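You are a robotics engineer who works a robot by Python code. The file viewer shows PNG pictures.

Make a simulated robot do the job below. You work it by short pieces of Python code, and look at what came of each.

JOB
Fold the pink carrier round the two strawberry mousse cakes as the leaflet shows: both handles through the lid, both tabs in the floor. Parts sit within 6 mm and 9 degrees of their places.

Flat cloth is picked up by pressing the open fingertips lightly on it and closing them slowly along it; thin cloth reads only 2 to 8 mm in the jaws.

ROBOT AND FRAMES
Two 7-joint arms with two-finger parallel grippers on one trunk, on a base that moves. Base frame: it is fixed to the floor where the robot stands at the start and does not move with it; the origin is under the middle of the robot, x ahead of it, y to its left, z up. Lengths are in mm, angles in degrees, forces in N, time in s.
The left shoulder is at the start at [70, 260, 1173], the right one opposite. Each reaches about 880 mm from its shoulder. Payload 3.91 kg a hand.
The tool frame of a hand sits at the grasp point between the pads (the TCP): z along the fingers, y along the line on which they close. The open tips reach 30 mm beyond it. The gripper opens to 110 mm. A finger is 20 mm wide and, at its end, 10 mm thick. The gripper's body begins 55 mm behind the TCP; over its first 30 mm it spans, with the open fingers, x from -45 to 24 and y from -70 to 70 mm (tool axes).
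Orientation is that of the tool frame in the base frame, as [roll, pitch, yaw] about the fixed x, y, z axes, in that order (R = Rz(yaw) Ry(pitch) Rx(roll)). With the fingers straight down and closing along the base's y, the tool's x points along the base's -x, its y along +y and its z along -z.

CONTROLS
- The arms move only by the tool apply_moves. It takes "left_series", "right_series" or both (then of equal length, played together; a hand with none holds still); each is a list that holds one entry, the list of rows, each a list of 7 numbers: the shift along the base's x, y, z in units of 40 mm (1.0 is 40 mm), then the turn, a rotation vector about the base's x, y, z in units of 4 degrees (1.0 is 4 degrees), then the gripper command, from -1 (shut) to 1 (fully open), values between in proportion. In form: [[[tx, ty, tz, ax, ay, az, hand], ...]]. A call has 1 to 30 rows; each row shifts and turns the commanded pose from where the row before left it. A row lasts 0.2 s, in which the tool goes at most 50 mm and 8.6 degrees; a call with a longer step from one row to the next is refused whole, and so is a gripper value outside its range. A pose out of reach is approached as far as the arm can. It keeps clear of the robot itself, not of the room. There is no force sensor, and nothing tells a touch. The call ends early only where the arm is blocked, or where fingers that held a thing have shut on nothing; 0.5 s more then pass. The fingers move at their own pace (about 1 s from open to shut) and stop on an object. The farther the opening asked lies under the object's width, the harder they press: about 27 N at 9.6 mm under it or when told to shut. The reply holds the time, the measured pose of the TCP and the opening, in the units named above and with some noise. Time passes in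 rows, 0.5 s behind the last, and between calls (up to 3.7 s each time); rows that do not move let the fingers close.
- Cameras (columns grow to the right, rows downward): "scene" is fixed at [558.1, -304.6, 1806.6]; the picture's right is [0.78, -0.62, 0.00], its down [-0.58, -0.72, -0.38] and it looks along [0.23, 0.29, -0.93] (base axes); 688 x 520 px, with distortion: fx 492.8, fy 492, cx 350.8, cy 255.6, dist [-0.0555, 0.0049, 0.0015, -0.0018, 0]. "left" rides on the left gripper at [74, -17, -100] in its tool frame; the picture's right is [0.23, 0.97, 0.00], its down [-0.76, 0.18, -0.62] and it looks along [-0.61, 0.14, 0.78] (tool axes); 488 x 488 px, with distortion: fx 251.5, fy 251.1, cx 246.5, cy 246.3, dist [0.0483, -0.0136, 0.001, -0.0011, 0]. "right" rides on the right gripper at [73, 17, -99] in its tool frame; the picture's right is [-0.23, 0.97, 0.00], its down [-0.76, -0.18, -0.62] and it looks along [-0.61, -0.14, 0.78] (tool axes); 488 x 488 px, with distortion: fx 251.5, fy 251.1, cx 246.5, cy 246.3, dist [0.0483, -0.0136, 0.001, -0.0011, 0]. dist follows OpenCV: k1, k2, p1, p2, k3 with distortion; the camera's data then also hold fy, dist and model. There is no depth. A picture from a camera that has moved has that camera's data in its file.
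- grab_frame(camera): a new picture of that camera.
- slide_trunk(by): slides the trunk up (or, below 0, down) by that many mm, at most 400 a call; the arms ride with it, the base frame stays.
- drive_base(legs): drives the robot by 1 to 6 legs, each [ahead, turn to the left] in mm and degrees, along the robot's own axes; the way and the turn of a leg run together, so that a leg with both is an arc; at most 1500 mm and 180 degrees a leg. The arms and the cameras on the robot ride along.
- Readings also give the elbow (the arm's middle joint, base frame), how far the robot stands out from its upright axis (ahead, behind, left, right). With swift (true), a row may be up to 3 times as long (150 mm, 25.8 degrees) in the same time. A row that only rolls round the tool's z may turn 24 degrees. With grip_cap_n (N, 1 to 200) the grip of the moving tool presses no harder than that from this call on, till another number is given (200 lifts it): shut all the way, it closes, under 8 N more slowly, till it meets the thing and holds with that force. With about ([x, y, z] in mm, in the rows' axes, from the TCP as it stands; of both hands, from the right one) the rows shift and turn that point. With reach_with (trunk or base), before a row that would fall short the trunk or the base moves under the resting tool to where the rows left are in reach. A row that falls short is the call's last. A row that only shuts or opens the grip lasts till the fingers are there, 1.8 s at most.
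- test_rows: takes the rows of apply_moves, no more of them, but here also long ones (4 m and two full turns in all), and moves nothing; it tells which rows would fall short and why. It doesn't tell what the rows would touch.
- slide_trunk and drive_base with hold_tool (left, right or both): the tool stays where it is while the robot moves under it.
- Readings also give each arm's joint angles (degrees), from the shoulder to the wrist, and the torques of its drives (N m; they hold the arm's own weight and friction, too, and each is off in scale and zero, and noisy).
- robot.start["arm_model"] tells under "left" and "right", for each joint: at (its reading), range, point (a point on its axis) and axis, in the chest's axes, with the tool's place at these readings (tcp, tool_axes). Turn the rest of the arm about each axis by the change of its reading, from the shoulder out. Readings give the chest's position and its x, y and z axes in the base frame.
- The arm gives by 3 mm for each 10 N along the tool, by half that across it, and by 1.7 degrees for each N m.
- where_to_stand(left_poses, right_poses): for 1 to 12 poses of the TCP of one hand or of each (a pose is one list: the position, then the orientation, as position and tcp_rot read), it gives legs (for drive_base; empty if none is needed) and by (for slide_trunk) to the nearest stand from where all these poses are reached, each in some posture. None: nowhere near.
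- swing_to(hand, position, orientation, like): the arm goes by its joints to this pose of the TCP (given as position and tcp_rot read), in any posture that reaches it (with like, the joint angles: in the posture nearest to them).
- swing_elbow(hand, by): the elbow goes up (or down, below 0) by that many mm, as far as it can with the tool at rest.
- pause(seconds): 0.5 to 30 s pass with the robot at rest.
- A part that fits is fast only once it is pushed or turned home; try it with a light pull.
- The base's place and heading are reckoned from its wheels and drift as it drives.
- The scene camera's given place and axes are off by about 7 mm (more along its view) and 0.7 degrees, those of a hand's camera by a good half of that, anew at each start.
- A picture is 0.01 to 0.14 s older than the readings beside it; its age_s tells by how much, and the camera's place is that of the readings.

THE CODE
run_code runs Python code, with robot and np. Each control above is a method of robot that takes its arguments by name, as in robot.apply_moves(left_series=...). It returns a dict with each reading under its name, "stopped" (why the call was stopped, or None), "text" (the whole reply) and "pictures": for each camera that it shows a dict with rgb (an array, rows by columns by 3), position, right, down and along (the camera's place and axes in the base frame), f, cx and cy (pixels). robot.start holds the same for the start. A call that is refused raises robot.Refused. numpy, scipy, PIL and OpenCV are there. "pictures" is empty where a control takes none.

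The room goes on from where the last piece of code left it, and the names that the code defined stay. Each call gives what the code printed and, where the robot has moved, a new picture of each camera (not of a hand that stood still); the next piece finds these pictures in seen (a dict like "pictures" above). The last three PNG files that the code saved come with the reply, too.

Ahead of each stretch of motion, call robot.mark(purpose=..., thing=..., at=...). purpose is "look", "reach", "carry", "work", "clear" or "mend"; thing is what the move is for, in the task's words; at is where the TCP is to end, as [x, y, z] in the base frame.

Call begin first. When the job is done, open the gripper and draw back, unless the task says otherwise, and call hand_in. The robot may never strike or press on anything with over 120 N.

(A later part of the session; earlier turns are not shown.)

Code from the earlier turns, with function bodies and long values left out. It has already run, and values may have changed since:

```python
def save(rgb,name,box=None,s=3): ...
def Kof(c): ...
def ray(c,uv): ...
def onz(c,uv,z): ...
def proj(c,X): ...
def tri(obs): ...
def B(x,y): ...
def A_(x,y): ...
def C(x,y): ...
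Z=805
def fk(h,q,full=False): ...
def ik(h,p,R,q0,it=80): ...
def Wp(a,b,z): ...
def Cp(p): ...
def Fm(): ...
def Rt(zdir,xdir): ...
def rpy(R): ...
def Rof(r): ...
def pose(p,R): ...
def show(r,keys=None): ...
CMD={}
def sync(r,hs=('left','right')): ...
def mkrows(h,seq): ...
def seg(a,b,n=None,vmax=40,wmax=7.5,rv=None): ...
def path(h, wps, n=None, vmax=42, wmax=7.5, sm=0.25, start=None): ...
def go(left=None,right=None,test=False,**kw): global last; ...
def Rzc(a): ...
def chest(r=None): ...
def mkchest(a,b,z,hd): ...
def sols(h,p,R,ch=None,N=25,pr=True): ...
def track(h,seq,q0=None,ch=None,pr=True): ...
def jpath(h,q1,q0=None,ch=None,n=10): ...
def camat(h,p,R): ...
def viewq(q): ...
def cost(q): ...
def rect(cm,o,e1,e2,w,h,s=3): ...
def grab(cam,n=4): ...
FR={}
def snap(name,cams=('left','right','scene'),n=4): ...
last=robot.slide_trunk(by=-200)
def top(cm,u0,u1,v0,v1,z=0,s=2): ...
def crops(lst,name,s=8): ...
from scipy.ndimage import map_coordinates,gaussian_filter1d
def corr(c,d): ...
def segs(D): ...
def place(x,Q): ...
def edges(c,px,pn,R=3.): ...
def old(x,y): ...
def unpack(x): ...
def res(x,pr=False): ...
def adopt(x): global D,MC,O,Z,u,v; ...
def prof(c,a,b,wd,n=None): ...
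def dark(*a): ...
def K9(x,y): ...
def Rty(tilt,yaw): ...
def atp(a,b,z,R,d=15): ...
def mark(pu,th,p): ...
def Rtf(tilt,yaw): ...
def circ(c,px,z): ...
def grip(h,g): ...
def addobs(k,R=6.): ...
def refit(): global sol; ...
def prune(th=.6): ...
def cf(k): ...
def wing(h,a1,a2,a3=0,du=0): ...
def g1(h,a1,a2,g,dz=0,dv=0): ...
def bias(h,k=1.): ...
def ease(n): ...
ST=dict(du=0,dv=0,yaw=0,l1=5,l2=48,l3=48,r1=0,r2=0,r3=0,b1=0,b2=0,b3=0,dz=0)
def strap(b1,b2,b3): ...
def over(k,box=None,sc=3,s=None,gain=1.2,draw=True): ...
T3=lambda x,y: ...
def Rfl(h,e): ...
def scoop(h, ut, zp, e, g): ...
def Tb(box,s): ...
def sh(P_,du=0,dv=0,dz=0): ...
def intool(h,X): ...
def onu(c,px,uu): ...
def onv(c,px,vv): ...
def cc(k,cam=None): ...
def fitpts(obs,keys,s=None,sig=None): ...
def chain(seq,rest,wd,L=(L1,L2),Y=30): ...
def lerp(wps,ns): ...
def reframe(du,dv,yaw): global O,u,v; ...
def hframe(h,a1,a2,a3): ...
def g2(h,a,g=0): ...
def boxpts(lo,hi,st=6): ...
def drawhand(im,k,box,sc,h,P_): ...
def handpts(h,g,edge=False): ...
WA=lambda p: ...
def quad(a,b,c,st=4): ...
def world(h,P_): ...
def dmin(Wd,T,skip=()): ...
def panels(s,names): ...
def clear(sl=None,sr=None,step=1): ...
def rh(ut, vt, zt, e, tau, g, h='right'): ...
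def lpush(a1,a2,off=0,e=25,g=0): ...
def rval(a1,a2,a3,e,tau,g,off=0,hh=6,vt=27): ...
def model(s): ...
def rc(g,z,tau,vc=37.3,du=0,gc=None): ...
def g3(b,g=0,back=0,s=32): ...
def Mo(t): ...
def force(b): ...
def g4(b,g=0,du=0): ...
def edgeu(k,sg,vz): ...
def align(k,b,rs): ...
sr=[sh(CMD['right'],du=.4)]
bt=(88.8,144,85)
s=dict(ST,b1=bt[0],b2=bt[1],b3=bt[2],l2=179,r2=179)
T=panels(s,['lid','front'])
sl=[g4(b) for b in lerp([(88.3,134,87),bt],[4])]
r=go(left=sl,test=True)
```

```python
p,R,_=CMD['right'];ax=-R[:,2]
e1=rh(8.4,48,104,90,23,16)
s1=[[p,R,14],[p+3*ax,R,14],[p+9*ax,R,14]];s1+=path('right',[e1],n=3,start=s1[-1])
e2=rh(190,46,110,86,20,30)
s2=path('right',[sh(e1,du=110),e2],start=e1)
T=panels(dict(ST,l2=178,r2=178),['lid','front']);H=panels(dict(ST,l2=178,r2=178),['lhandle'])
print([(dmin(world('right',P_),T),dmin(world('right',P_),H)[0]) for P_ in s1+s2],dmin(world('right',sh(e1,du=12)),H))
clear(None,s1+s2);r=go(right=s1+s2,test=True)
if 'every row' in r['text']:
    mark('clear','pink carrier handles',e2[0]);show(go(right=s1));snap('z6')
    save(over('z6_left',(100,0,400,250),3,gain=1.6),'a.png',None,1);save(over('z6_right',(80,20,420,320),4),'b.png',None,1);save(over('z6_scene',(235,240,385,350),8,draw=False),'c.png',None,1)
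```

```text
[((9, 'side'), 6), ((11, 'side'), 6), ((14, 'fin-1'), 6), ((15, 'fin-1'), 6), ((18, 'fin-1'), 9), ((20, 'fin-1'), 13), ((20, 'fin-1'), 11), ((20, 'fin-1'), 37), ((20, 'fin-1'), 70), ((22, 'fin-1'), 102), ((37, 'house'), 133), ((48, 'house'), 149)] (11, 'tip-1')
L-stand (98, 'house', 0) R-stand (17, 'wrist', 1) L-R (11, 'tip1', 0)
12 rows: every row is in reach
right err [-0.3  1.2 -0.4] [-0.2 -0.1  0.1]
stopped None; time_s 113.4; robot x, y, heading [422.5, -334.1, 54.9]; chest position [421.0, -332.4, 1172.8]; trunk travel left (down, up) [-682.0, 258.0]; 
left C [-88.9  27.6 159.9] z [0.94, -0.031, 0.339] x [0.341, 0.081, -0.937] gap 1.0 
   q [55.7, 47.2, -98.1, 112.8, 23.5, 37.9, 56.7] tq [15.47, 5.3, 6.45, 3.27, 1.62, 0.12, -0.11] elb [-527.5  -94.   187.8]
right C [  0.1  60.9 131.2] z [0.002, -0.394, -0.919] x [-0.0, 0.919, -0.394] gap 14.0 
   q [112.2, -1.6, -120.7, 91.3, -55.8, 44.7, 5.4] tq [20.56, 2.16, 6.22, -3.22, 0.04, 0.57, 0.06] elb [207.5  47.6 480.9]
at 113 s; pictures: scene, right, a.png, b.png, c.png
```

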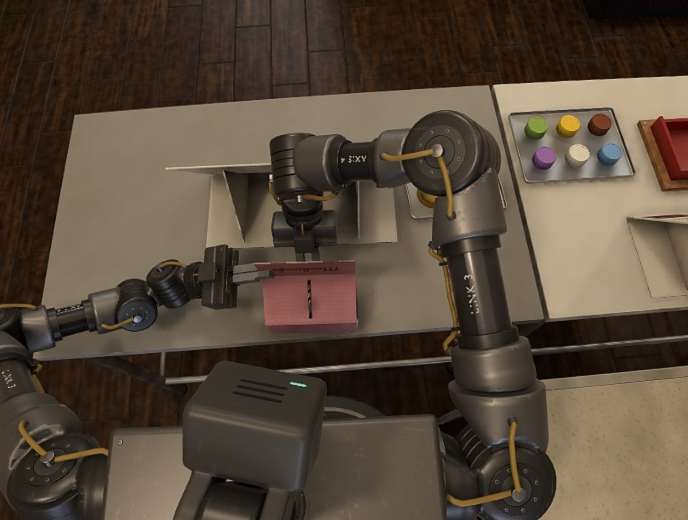

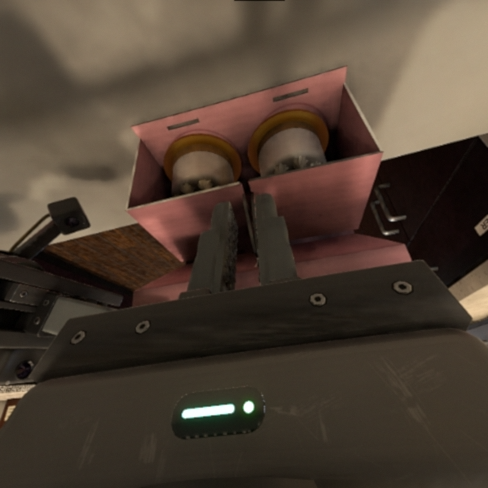

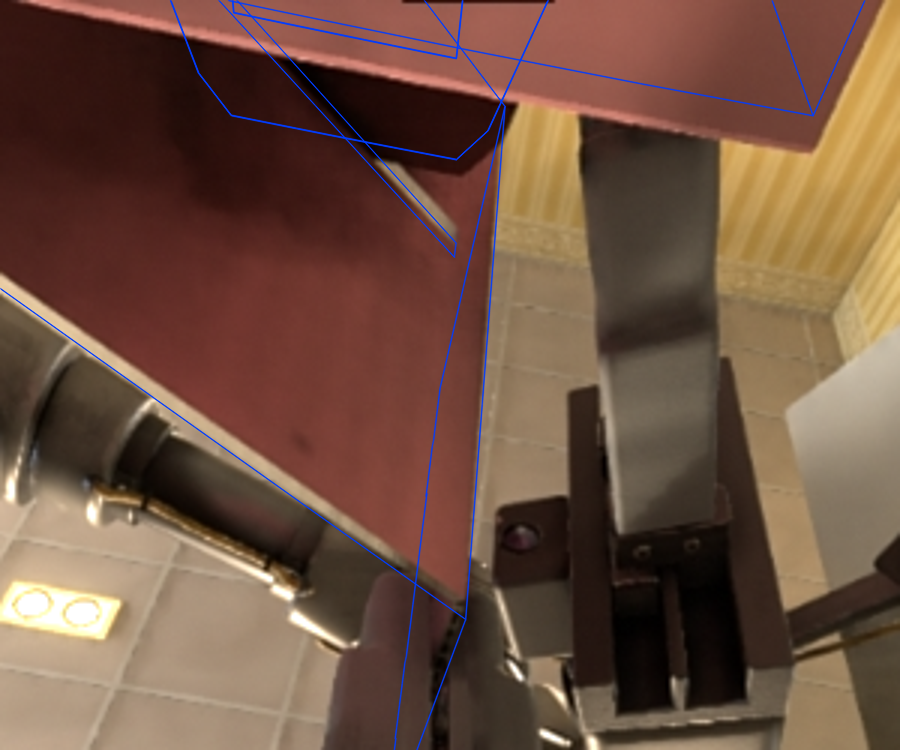

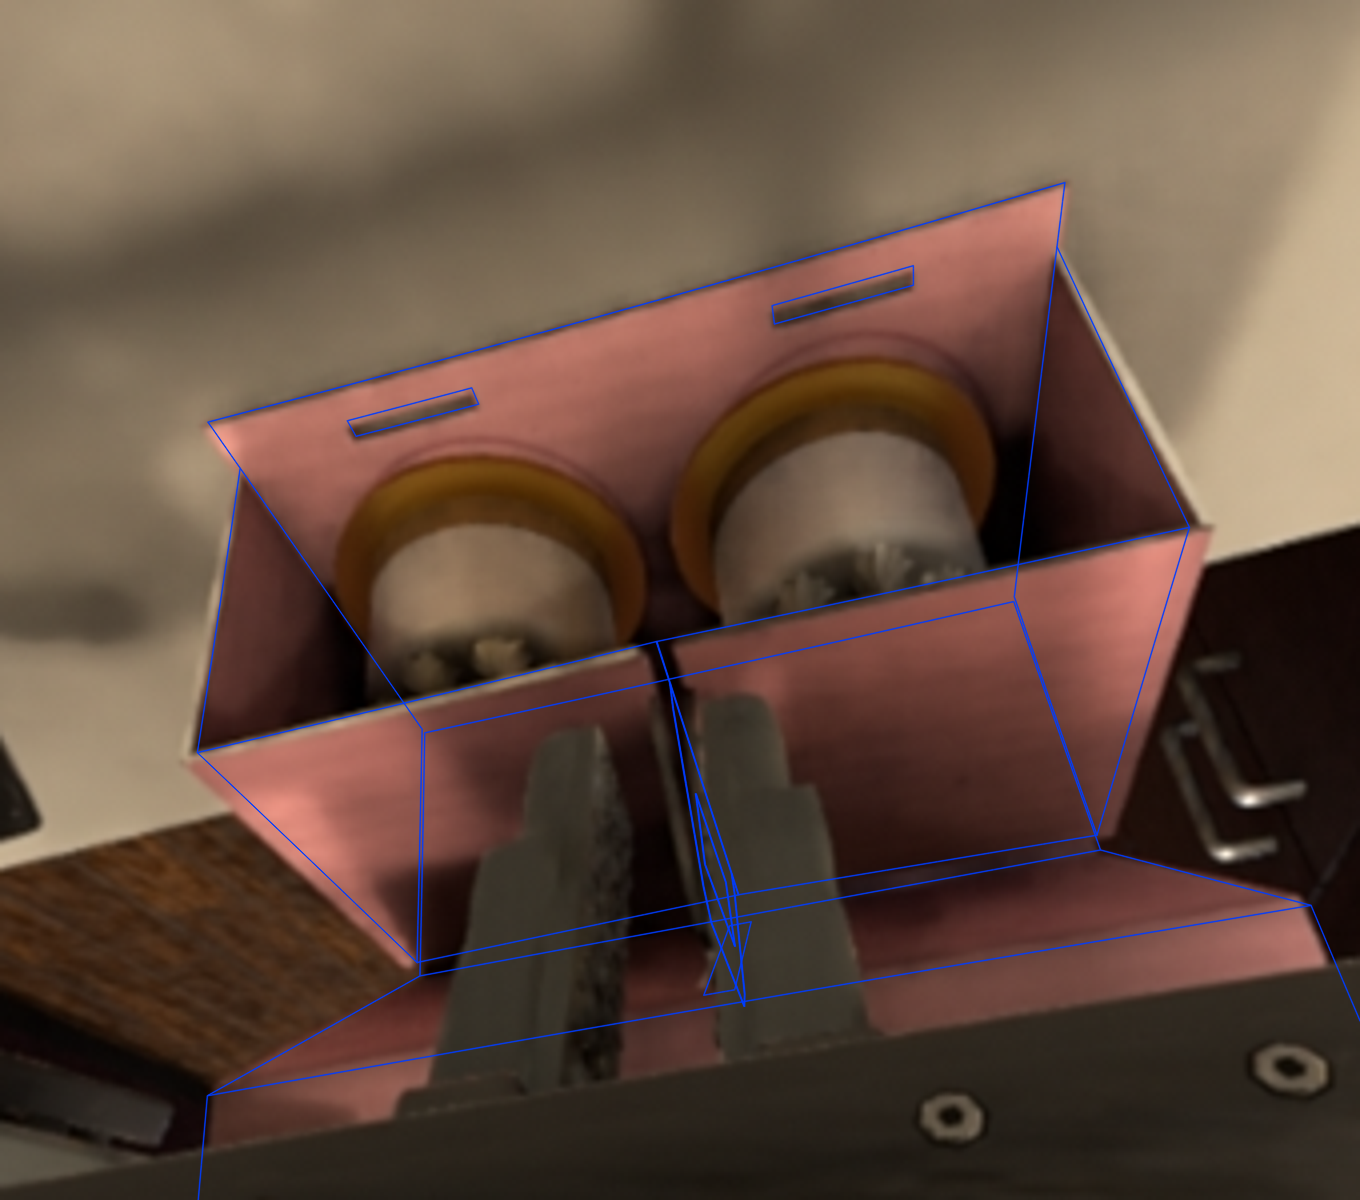

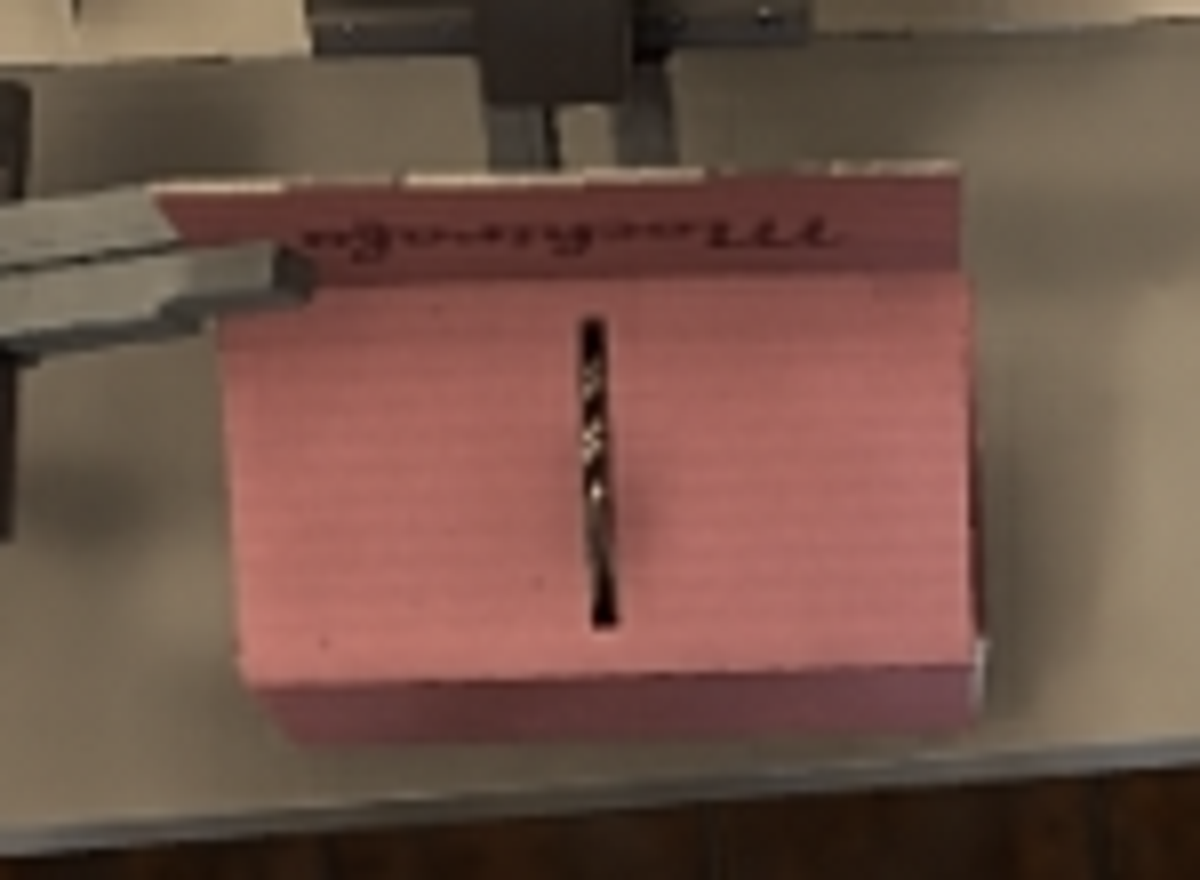

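```python
c,Rc=chest();T_,R_,ps,ax=fk('left',last['left_joint angles'],True);print([Cp(c+Rc@p).round().tolist() for p in ps[3:]],Fm().T@Rc@ax[4],Fm().T@Rc@ax[5])
Bp=lerp([(88.8,144,85),(89,147,108),(89.3,161,141),(89.5,175,165),(89.6,178,170)],[3,5,4,2])
sl=[g4(b) for b in Bp];_=track('left',sl)
print([min((round(p[:,2].min()-Z),n) for n,p in world('left',P_).items()) for P_ in [CMD['left']]+sl])
save(over('z6_scene',(20,220,280,380),5,gain=1.5,draw=False),'c.png',None,1)
```

```text
[[-529.0, -95.0, 192.0], [-334.0, -7.0, 97.0], [-267.0, 33.0, 96.0], [-216.0, 31.0, 115.0]] [ 0.4 -0.7  0.6] [ 0.3 -0.5 -0.8]
[-89.  31. 157.] [ 54.  47. -97. 113.  24.  36.  64.] e 0 elb [-530.  -99.  186.] j5 [-333.  -12.   92.]
[-89.  35. 156.] [ 53.  48. -96. 114.  24.  33.  70.] e 0 elb [-531. -103.  183.] j5 [-333.  -17.   90.]
[-89.  39. 154.] [ 52.  48. -95. 115.  24.  30.  77.] e 0 elb [-532. -107.  180.] j5 [-333.  -22.   90.]
[-89.  44. 149.] [ 51.  48. -95. 115.  24.  28.  83.] e 0 elb [-532. -110.  177.] j5 [-333.  -24.   88.]
[-89.  48. 143.] [ 50.  48. -94. 115.  24.  26.  89.] e 0 elb [-532. -112.  175.] j5 [-333.  -27.   86.]
[-89.  52. 138.] [ 50.  48. -94. 115.  24.  24.  94.] e 0 elb [-533. -114.  173.] j5 [-333.  -28.   85.]
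[-89.  56. 132.] [ 49.  48. -93. 115.  23.  22. 100.] e 0 elb [-533. -115.  172.] j5 [-333.  -30.   84.]
[-89.  60. 126.] [ 49.  48. -93. 115.  22.  20. 106.] e 0 elb [-534. -117.  171.] j5 [-334.  -31.   84.]
[-89.  63. 118.] [ 49.  48. -93. 115.  22.  18. 111.] e 0 elb [-534. -118.  170.] j5 [-334.  -32.   83.]
[-89.  65. 110.] [ 48.  48. -93. 115.  21.  16. 117.] e 0 elb [-534. -118.  170.] j5 [-334.  -32.   82.]
[-89.  67. 103.] [ 48.  48. -93. 115.  20.  14. 122.] e 0 elb [-534. -119.  169.] j5 [-335.  -32.   82.]
[-89.  69.  95.] [ 48.  48. -93. 115.  18.  13. 127.] e 0 elb [-534. -119.  169.] j5 [-335.  -32.   82.]
[-89.  69.  91.] [ 48.  48. -93. 115.  18.  12. 130.] e 0 elb [-534. -119.  169.] j5 [-335.  -32.   82.]
[-89.  70.  88.] [ 48.  48. -93. 115.  17.  12. 132.] e 0 elb [-534. -119.  170.] j5 [-335.  -32.   82.]
[(24, 'cam'), (24, 'cam'), (26, 'cam'), (29, 'cam'), (31, 'cam'), (34, 'cam'), (34, 'wrist'), (34, 'wrist'), (34, 'wrist'), (33, 'wrist'), (32, 'house'), (27, 'house'), (23, 'house'), (22, 'house'), (20, 'house')]
at 113 s; pictures: c.png
```

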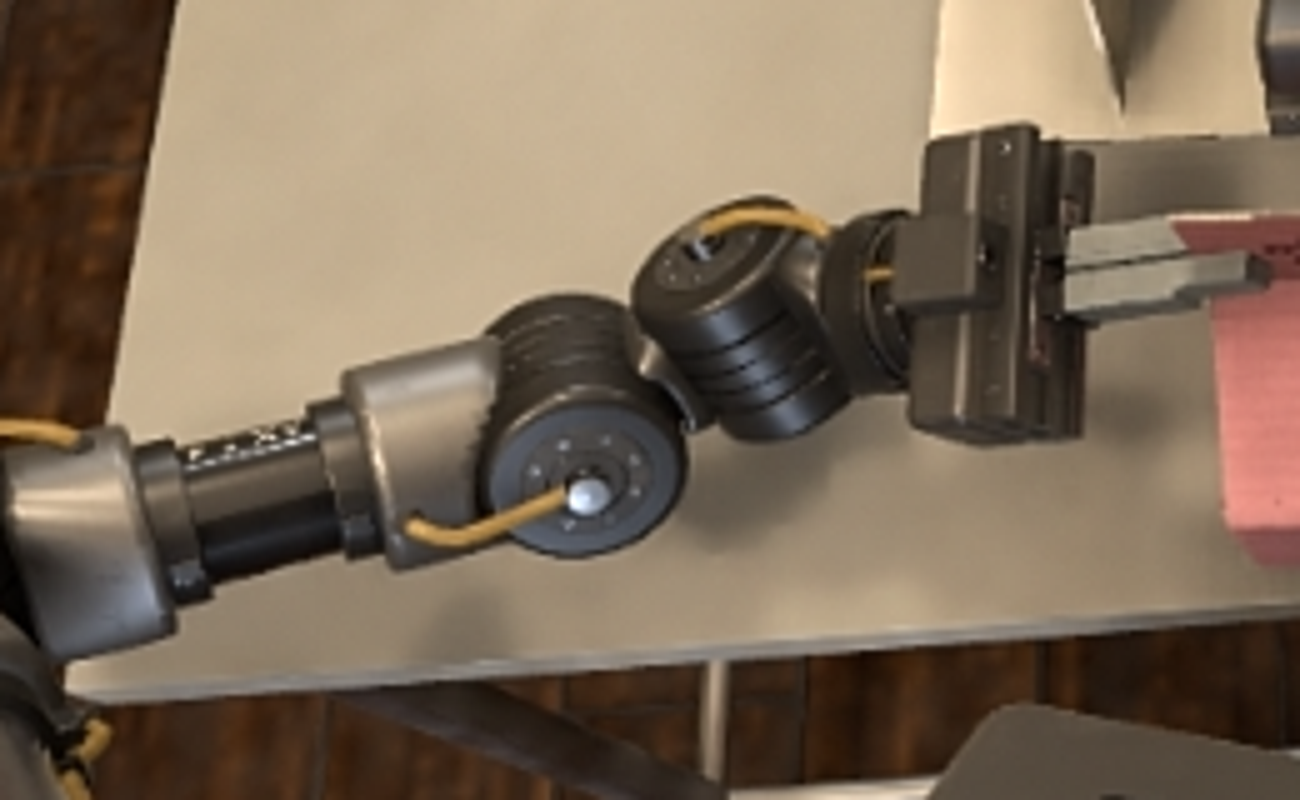

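```python
e1=CMD['right'];above=rc(26,135,18,vc=26)
sr=path('right',[sh(e1,du=110),rh(185,40,118,88,20,26)],n=6)
sr+=path('right',[rh(178,15,150,90,16,26),rh(100,10,152,90,16,26),above],n=14,start=sr[-1])
Bq=[(88.8,144,85)]*5+lerp([(88.8,144,85),(89,147,108),(89.3,161,141),(89.5,174,163),(89.6,177.5,168)],[3,4,3,2]);Bq+=[Bq[-1]]*(len(sr)-len(Bq))
sl=[g4(b) for b in Bq]
print([dmin(world('right',P_),panels(dict(ST,b1=b[0],b2=b[1],b3=b[2]),['lid','front','lhandle'])) for P_,b in zip(sr,Bq)])
clear(sl,sr);r=go(left=sl,right=sr,test=True)
```

```text
[(12, 'tip-1'), (20, 'fin-1'), (19, 'fin-1'), (20, 'fin-1'), (31, 'house'), (34, 'house'), (29, 'house'), (26, 'house'), (27, 'house'), (43, 'house'), (43, 'tip-1'), (43, 'tip-1'), (48, 'tip-1'), (54, 'tip-1'), (56, 'tip-1'), (42, 'tip-1'), (29, 'tip-1'), (22, 'tip-1'), (20, 'tip-1'), (23, 'tip-1')]
L-stand (68, 'house', 16) R-stand (22, 'cam', 0) L-R (36, 'tip1', 0)
20 rows: every row is in reach
at 113 s; pictures: scene
```

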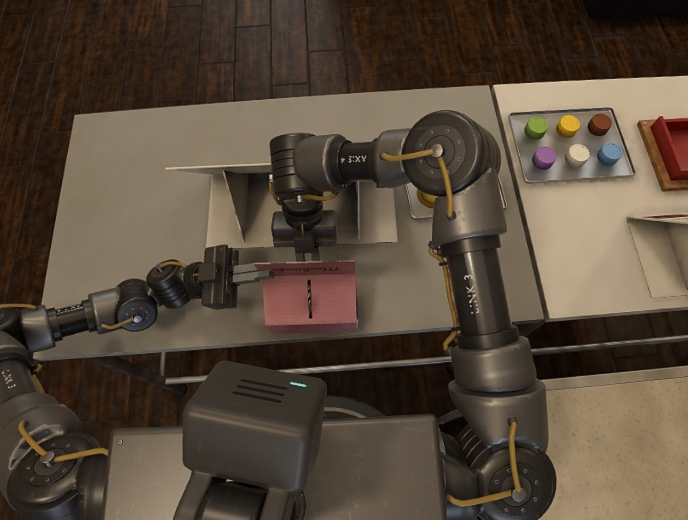

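```python
mark('work','pink carrier lid',sl[-1][0]);show(go(left=sl[:12],right=sr[:12]));snap('z7');ST.update(b1=Bq[11][0],b2=Bq[11][1],b3=Bq[11][2],l1=89,r1=89,l2=180,r2=180,l3=92,r3=92)
save(over('z7_left',(0,0,488,320),2.5,gain=1.4),'a.png',None,1);save(over('z7_right',(0,60,340,320),4),'b.png',None,1);save(over('z7_scene',(235,240,385,350),6),'c.png',None,1)
```

```text
left err [-1.1  0.8  1.3] [ 0.1 -0.1 -0.1]
right err [-1.5  0.5 -0.2] [-0.2 -0.4  0.3]
stopped None; time_s 116.2; robot x, y, heading [422.5, -334.1, 54.9]; chest position [421.1, -332.4, 1174.0]; trunk travel left (down, up) [-682.0, 258.0]; 
left C [-90.   60.4 126.8] z [0.94, 0.265, 0.217] x [0.342, -0.73, -0.592] gap 1.0 
   q [49.5, 48.3, -93.8, 115.5, 23.0, 19.5, 106.1] tq [13.91, 5.71, 6.97, 3.74, 1.64, 0.43, -0.09] elb [-535.6 -114.2  170. ]
right C [118.1  20.9 179.8] z [0.008, -0.279, -0.96] x [-0.004, 0.96, -0.279] gap 26.5 
   q [120.9, 18.1, -117.0, 118.1, -59.3, 34.3, 9.8] tq [17.43, 0.32, 6.1, -2.69, 0.22, 0.3, 0.0] elb [335.1  16.6 533.1]
at 116 s; pictures: scene, right, left, a.png, b.png, c.png
```

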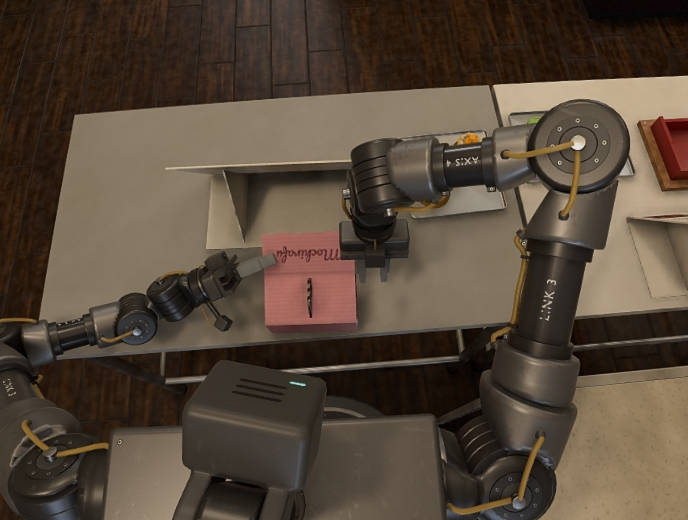

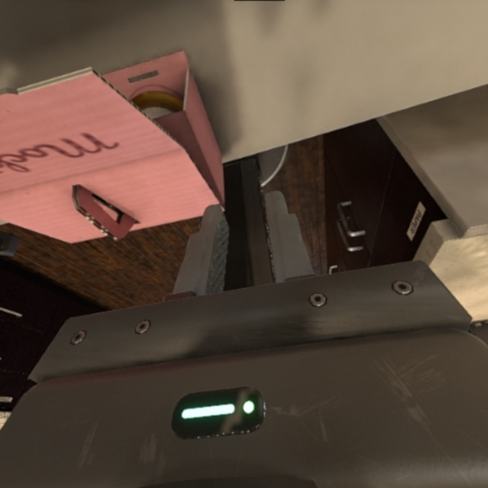

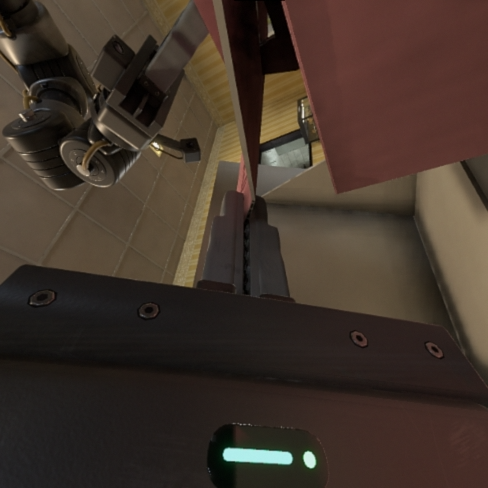

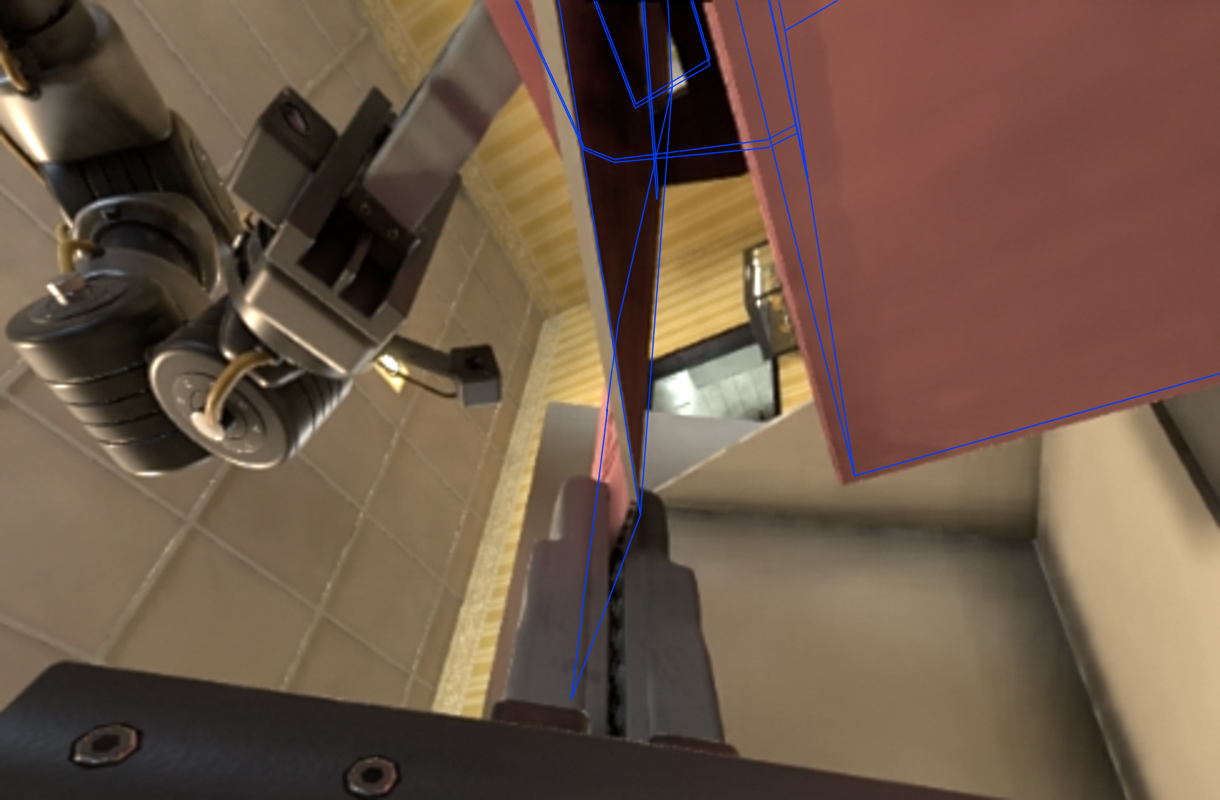

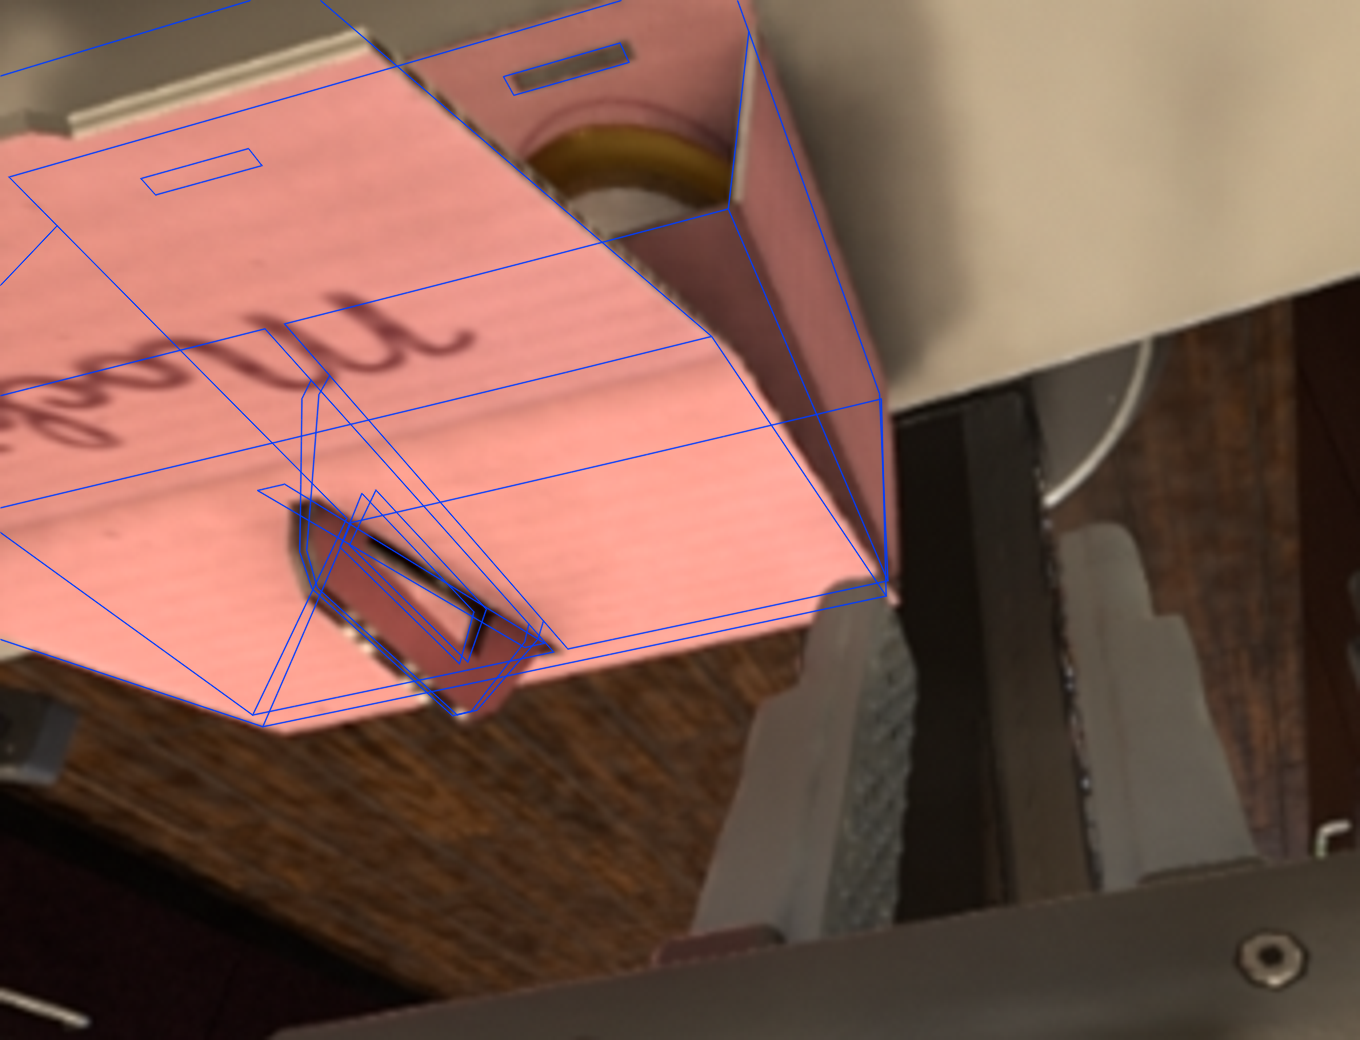

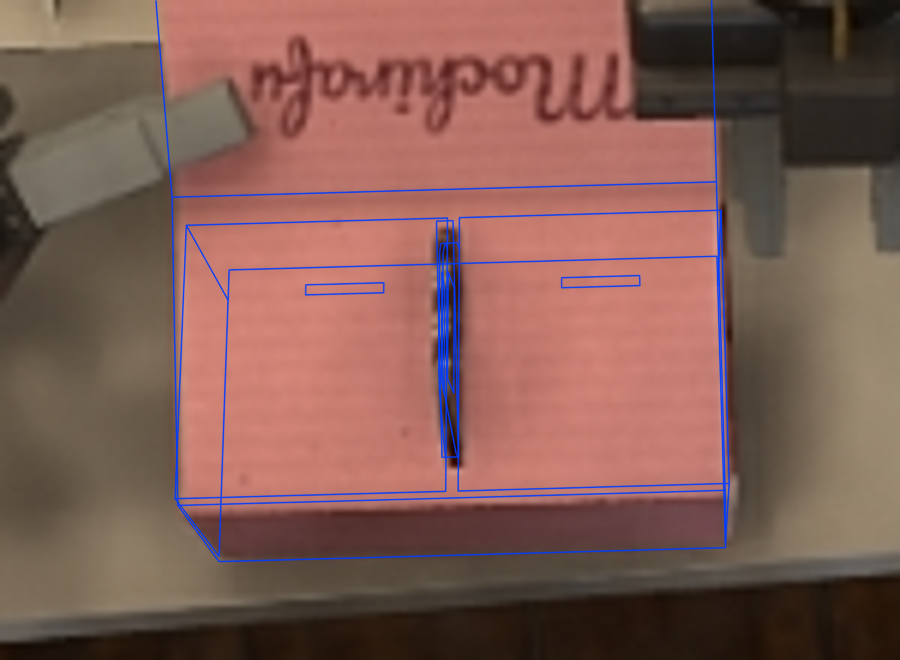

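```python
s_l=[sh(P_,dv=min(2.5,1.3*(i+1))) for i,P_ in enumerate(sl[12:])]
show(go(left=s_l,right=sr[12:]));snap('z8');ST.update(b1=89.6,b2=177.5,b3=168,l1=89.5,r1=89.5)
save(over('z8_left',(0,0,488,320),2.5,gain=1.4),'a.png',None,1);save(over('z8_right',(60,20,420,320),3.8),'b.png',None,1);save(over('z8_scene',(235,240,385,350),6),'c.png',None,1)
```

```text
left err [ 0.2 -0.9  1.8] [ 0.2 -0.1 -0. ]
right err [-1.3  0.7 -0.9] [ 0.  -0.1  0.2]
stopped None; time_s 118.3; robot x, y, heading [422.5, -334.1, 54.9]; chest position [421.1, -331.5, 1172.2]; trunk travel left (down, up) [-682.0, 258.0]; 
left C [-88.7  71.   91.1] z [0.94, 0.334, 0.073] x [0.342, -0.919, -0.198] gap 1.0 
   q [49.0, 48.2, -93.4, 114.7, 18.3, 12.2, 130.3] tq [13.03, 5.58, 6.68, 4.46, 1.47, 0.58, -0.04] elb [-531.4 -119.   171.8]
right C [ -1.3  26.5 165.7] z [0.003, -0.309, -0.951] x [-0.004, 0.951, -0.309] gap 26.5 
   q [116.2, 1.4, -113.2, 102.9, -57.8, 38.2, 14.5] tq [18.18, 3.32, 6.06, -3.28, 0.28, 0.31, 0.01] elb [225.5  39.1 508.3]
at 118 s; pictures: scene, right, left, a.png, b.png, c.png
```

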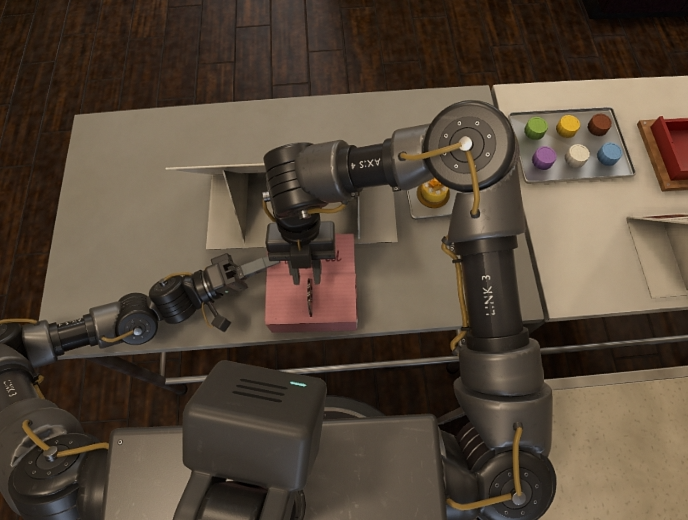

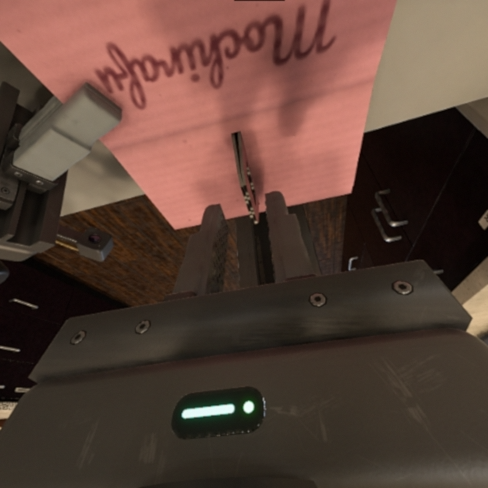

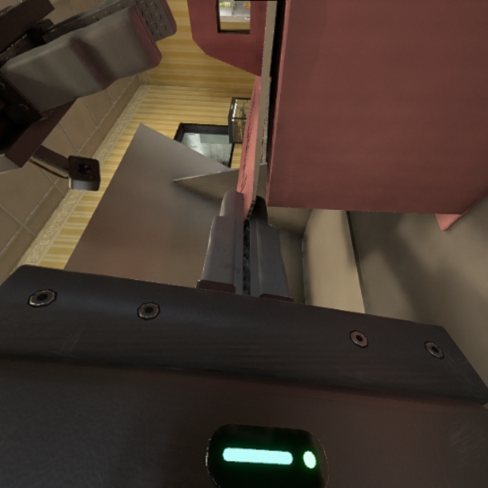

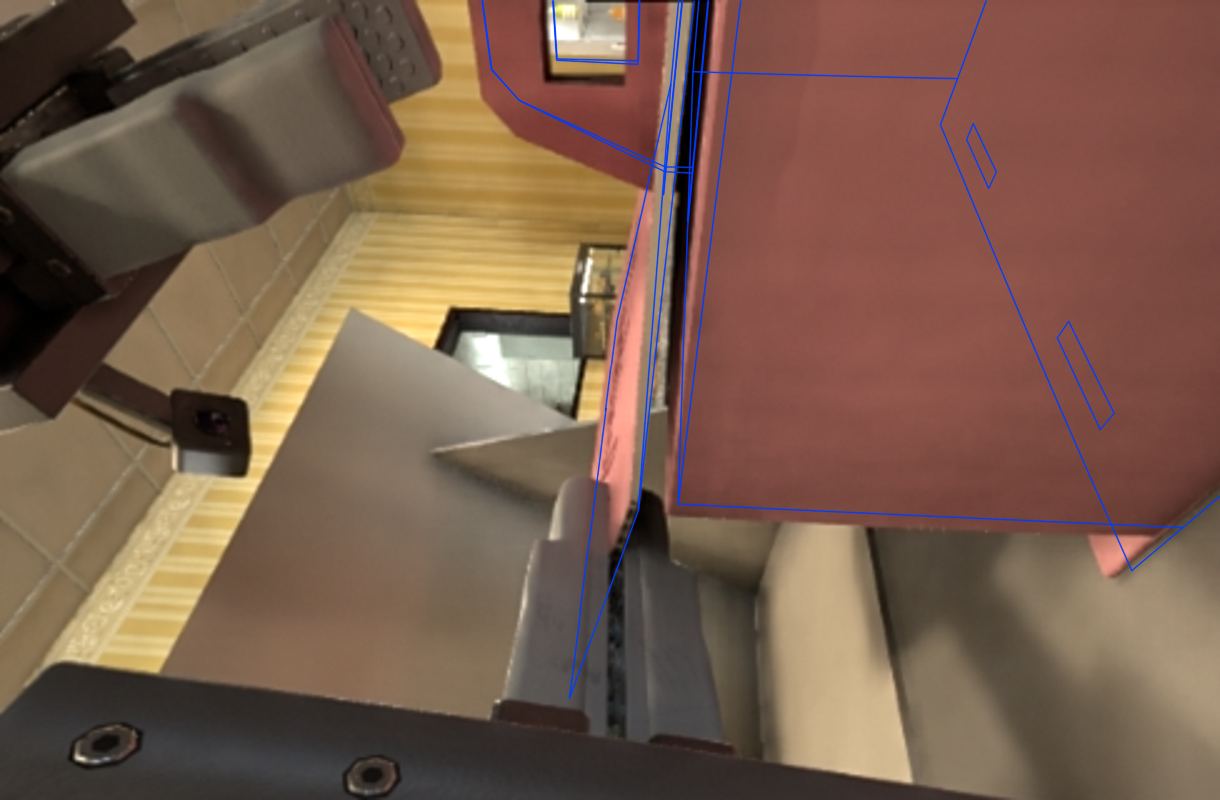

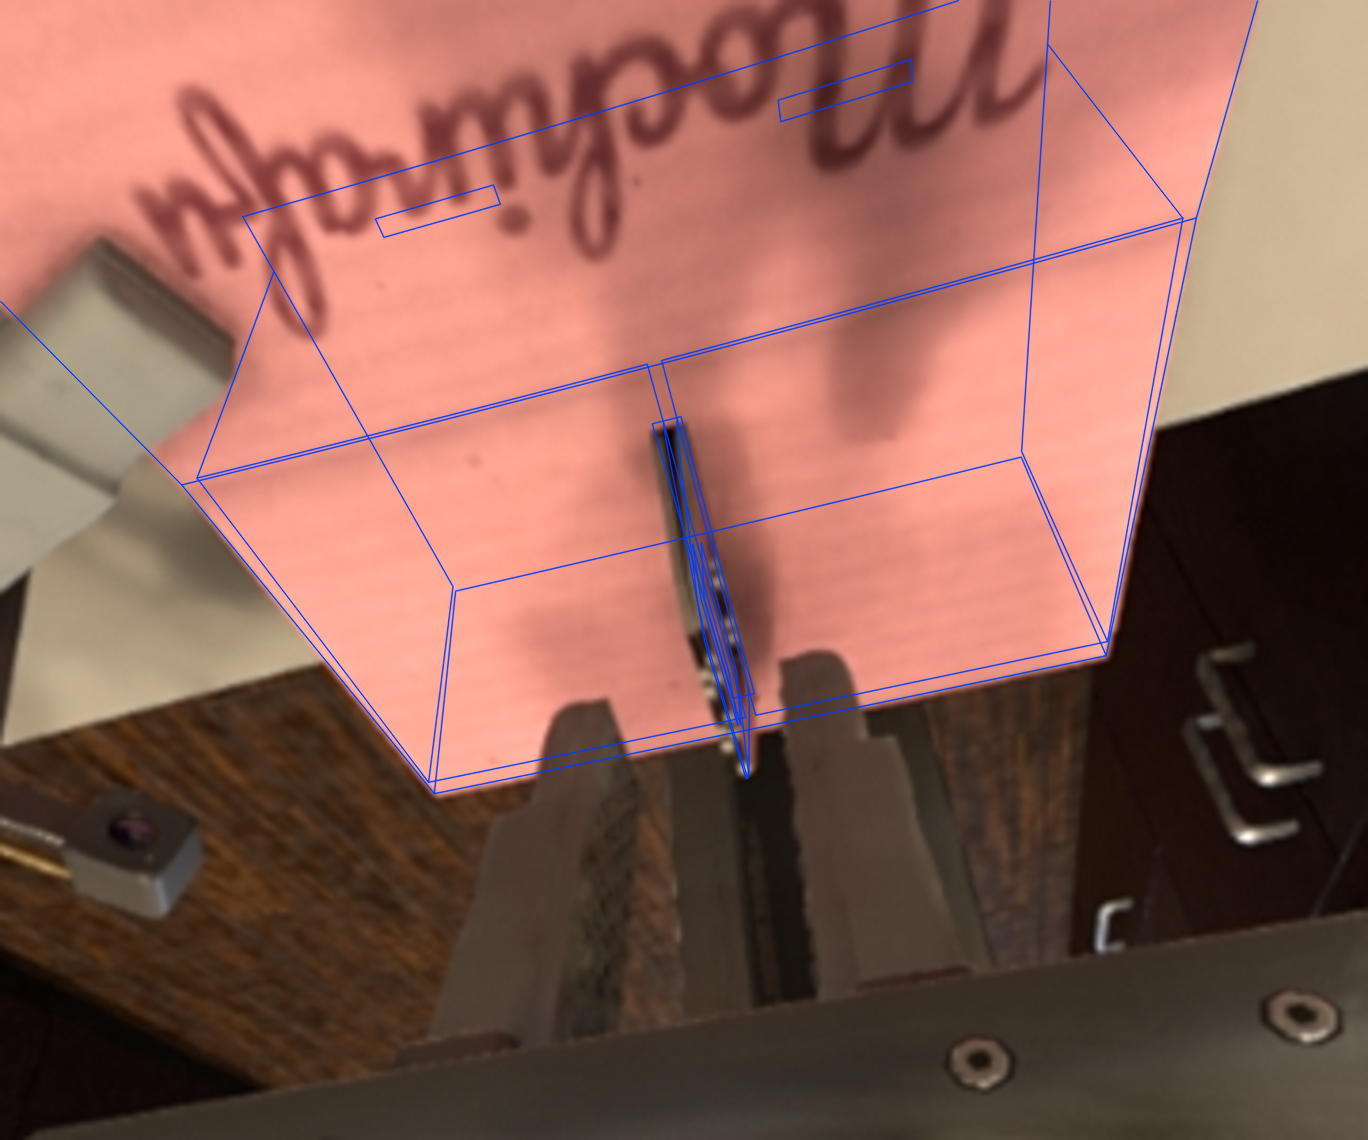

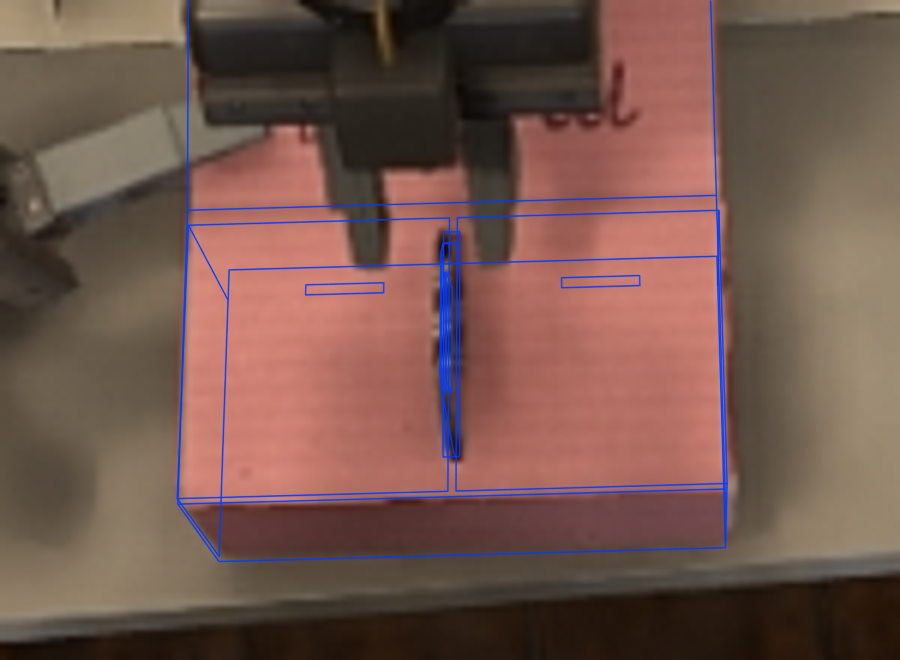

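```python
a=Tb((0,0),2.5);b=Tb((60,20),3.8);c_=Tb((235,240),6)
obs=[('z8_left','floor',1,a(1113,578)),('z8_left','ltop',5,a(672,517)),('z8_left','lhole',2,a(544,82)),('z8_left','lhole',3,a(625,85)),('z8_left','lhandle',4,a(480,97)),('z8_left','lhandle',5,a(515,134)),
('z8_right','lid',0,b(433,797)),('z8_right','lid',3,b(1110,659)),('z8_right','slit',1,b(651,431)),('z8_right','slit',2,b(686,424)),('z8_right','lhandle',4,b(694,632)),('z8_right','lid',1,b(183,492)),('z8_right','lid',2,b(1197,222)),
('z8_scene','back',0,c_(219,559)),('z8_scene','back',3,c_(728,546)),('z8_scene','back',1,c_(179,504)),('z8_scene','back',2,c_(728,489))]
F_=fitpts(obs,['du','dv','dz','yaw','pitch','roll','l1','l2','l3','b1','b2'],sig=[50,50,1,2,1,.5,1,2,3,5,5])
E=model({**ST,**F_});print([Cp(p).round(1).tolist() for p in E['lid']],[Cp(p).round(1).tolist() for p in E['lhandle'][3:5]])
```

```text
{'du': 0.4, 'dv': 1.8, 'dz': 0.4, 'yaw': -0.1, 'pitch': -0.7, 'roll': 0.0, 'l1': 89.6, 'l2': 179.3, 'l3': 89.4, 'b1': 87.2, 'b2': 176.6} res [ 0.6 -0.1 -0.6 -0.3  0.6  1.5 -0.   1.   0.7 -0.3 -2.3 -3.5  0.6  0.2 -0.7 -0.   0.7 -0.3 -0.9 -0.4 -0.1  0.3 -0.1 -0.1  0.5  0.5  0.1 -0.6 -0.2 -0.6 -0.1
  0.1 -0.3  0.2] fn [ 0.8 -0.6 -0.5  0.1 -0.2 -0.   0.4  0.2 -0.  -0.   0.  -0.1]
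[[-85.5, -48.6, 81.6], [-85.4, 48.2, 86.2], [86.4, 48.0, 86.1], [86.3, -48.8, 81.6]] [[-1.1, -16.0, 121.4], [-1.1, 22.6, 120.9]]
at 118 s; pictures: none, as the robot has not moved
```

```python
reframe(.4,2,0);ST.update(b1=87.5,b2=177.5)
tg=rc(16,84.4,18,vc=12,du=.5)
sr=path('right',[tg],n=5)+[[tg[0],tg[1],0]]
sl=[CMD['left']]*2+[sh(CMD['left'],dz=-1.8)]
clear(sl,sr);r=go(left=sl,right=sr,test=True)
if 'every row' in r['text']:
    mark('reach','pink carrier handles',tg[0]);show(go(left=sl,right=sr,grip_cap_n=27));snap('z9')
    save(over('z9_left',(0,0,488,320),2.5,gain=1.4),'a.png',None,1);save(over('z9_right',(20,0,460,320),3),'b.png',None,1)
```

```text
L-stand (65, 'house', 2) R-stand (39, 'cam', 0) L-R (60, 'tip-1', 3)
6 rows: every row is in reach
left err [-0.6 -0.4  1.8] [ 0.2 -0.1 -0.1]
right err [-1.7  0.5  1. ] [-0.2 -0.4  0.2]
stopped None; time_s 120.4; robot x, y, heading [422.5, -334.1, 54.9]; chest position [421.0, -331.7, 1172.2]; trunk travel left (down, up) [-682.0, 258.0]; 
left C [-89.9  69.6  89.3] z [0.94, 0.332, 0.073] x [0.34, -0.919, -0.198] gap 1.0 
   q [48.9, 48.1, -93.4, 114.4, 18.3, 12.5, 130.3] tq [13.76, 5.5, 6.54, 4.38, 1.53, 0.27, -0.16] elb [-533.  -119.8  172.8]
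right C [ -1.2  12.3 117. ] z [0.008, -0.312, -0.95] x [-0.002, 0.95, -0.312] gap 3.8 
   q [110.5, 0.6, -114.9, 104.7, -56.4, 31.4, 16.0] tq [18.71, 2.67, 6.6, -2.13, 0.34, 0.3, 0.02] elb [220.4  51.5 471. ]
at 120 s; pictures: scene, right, a.png, b.png
```

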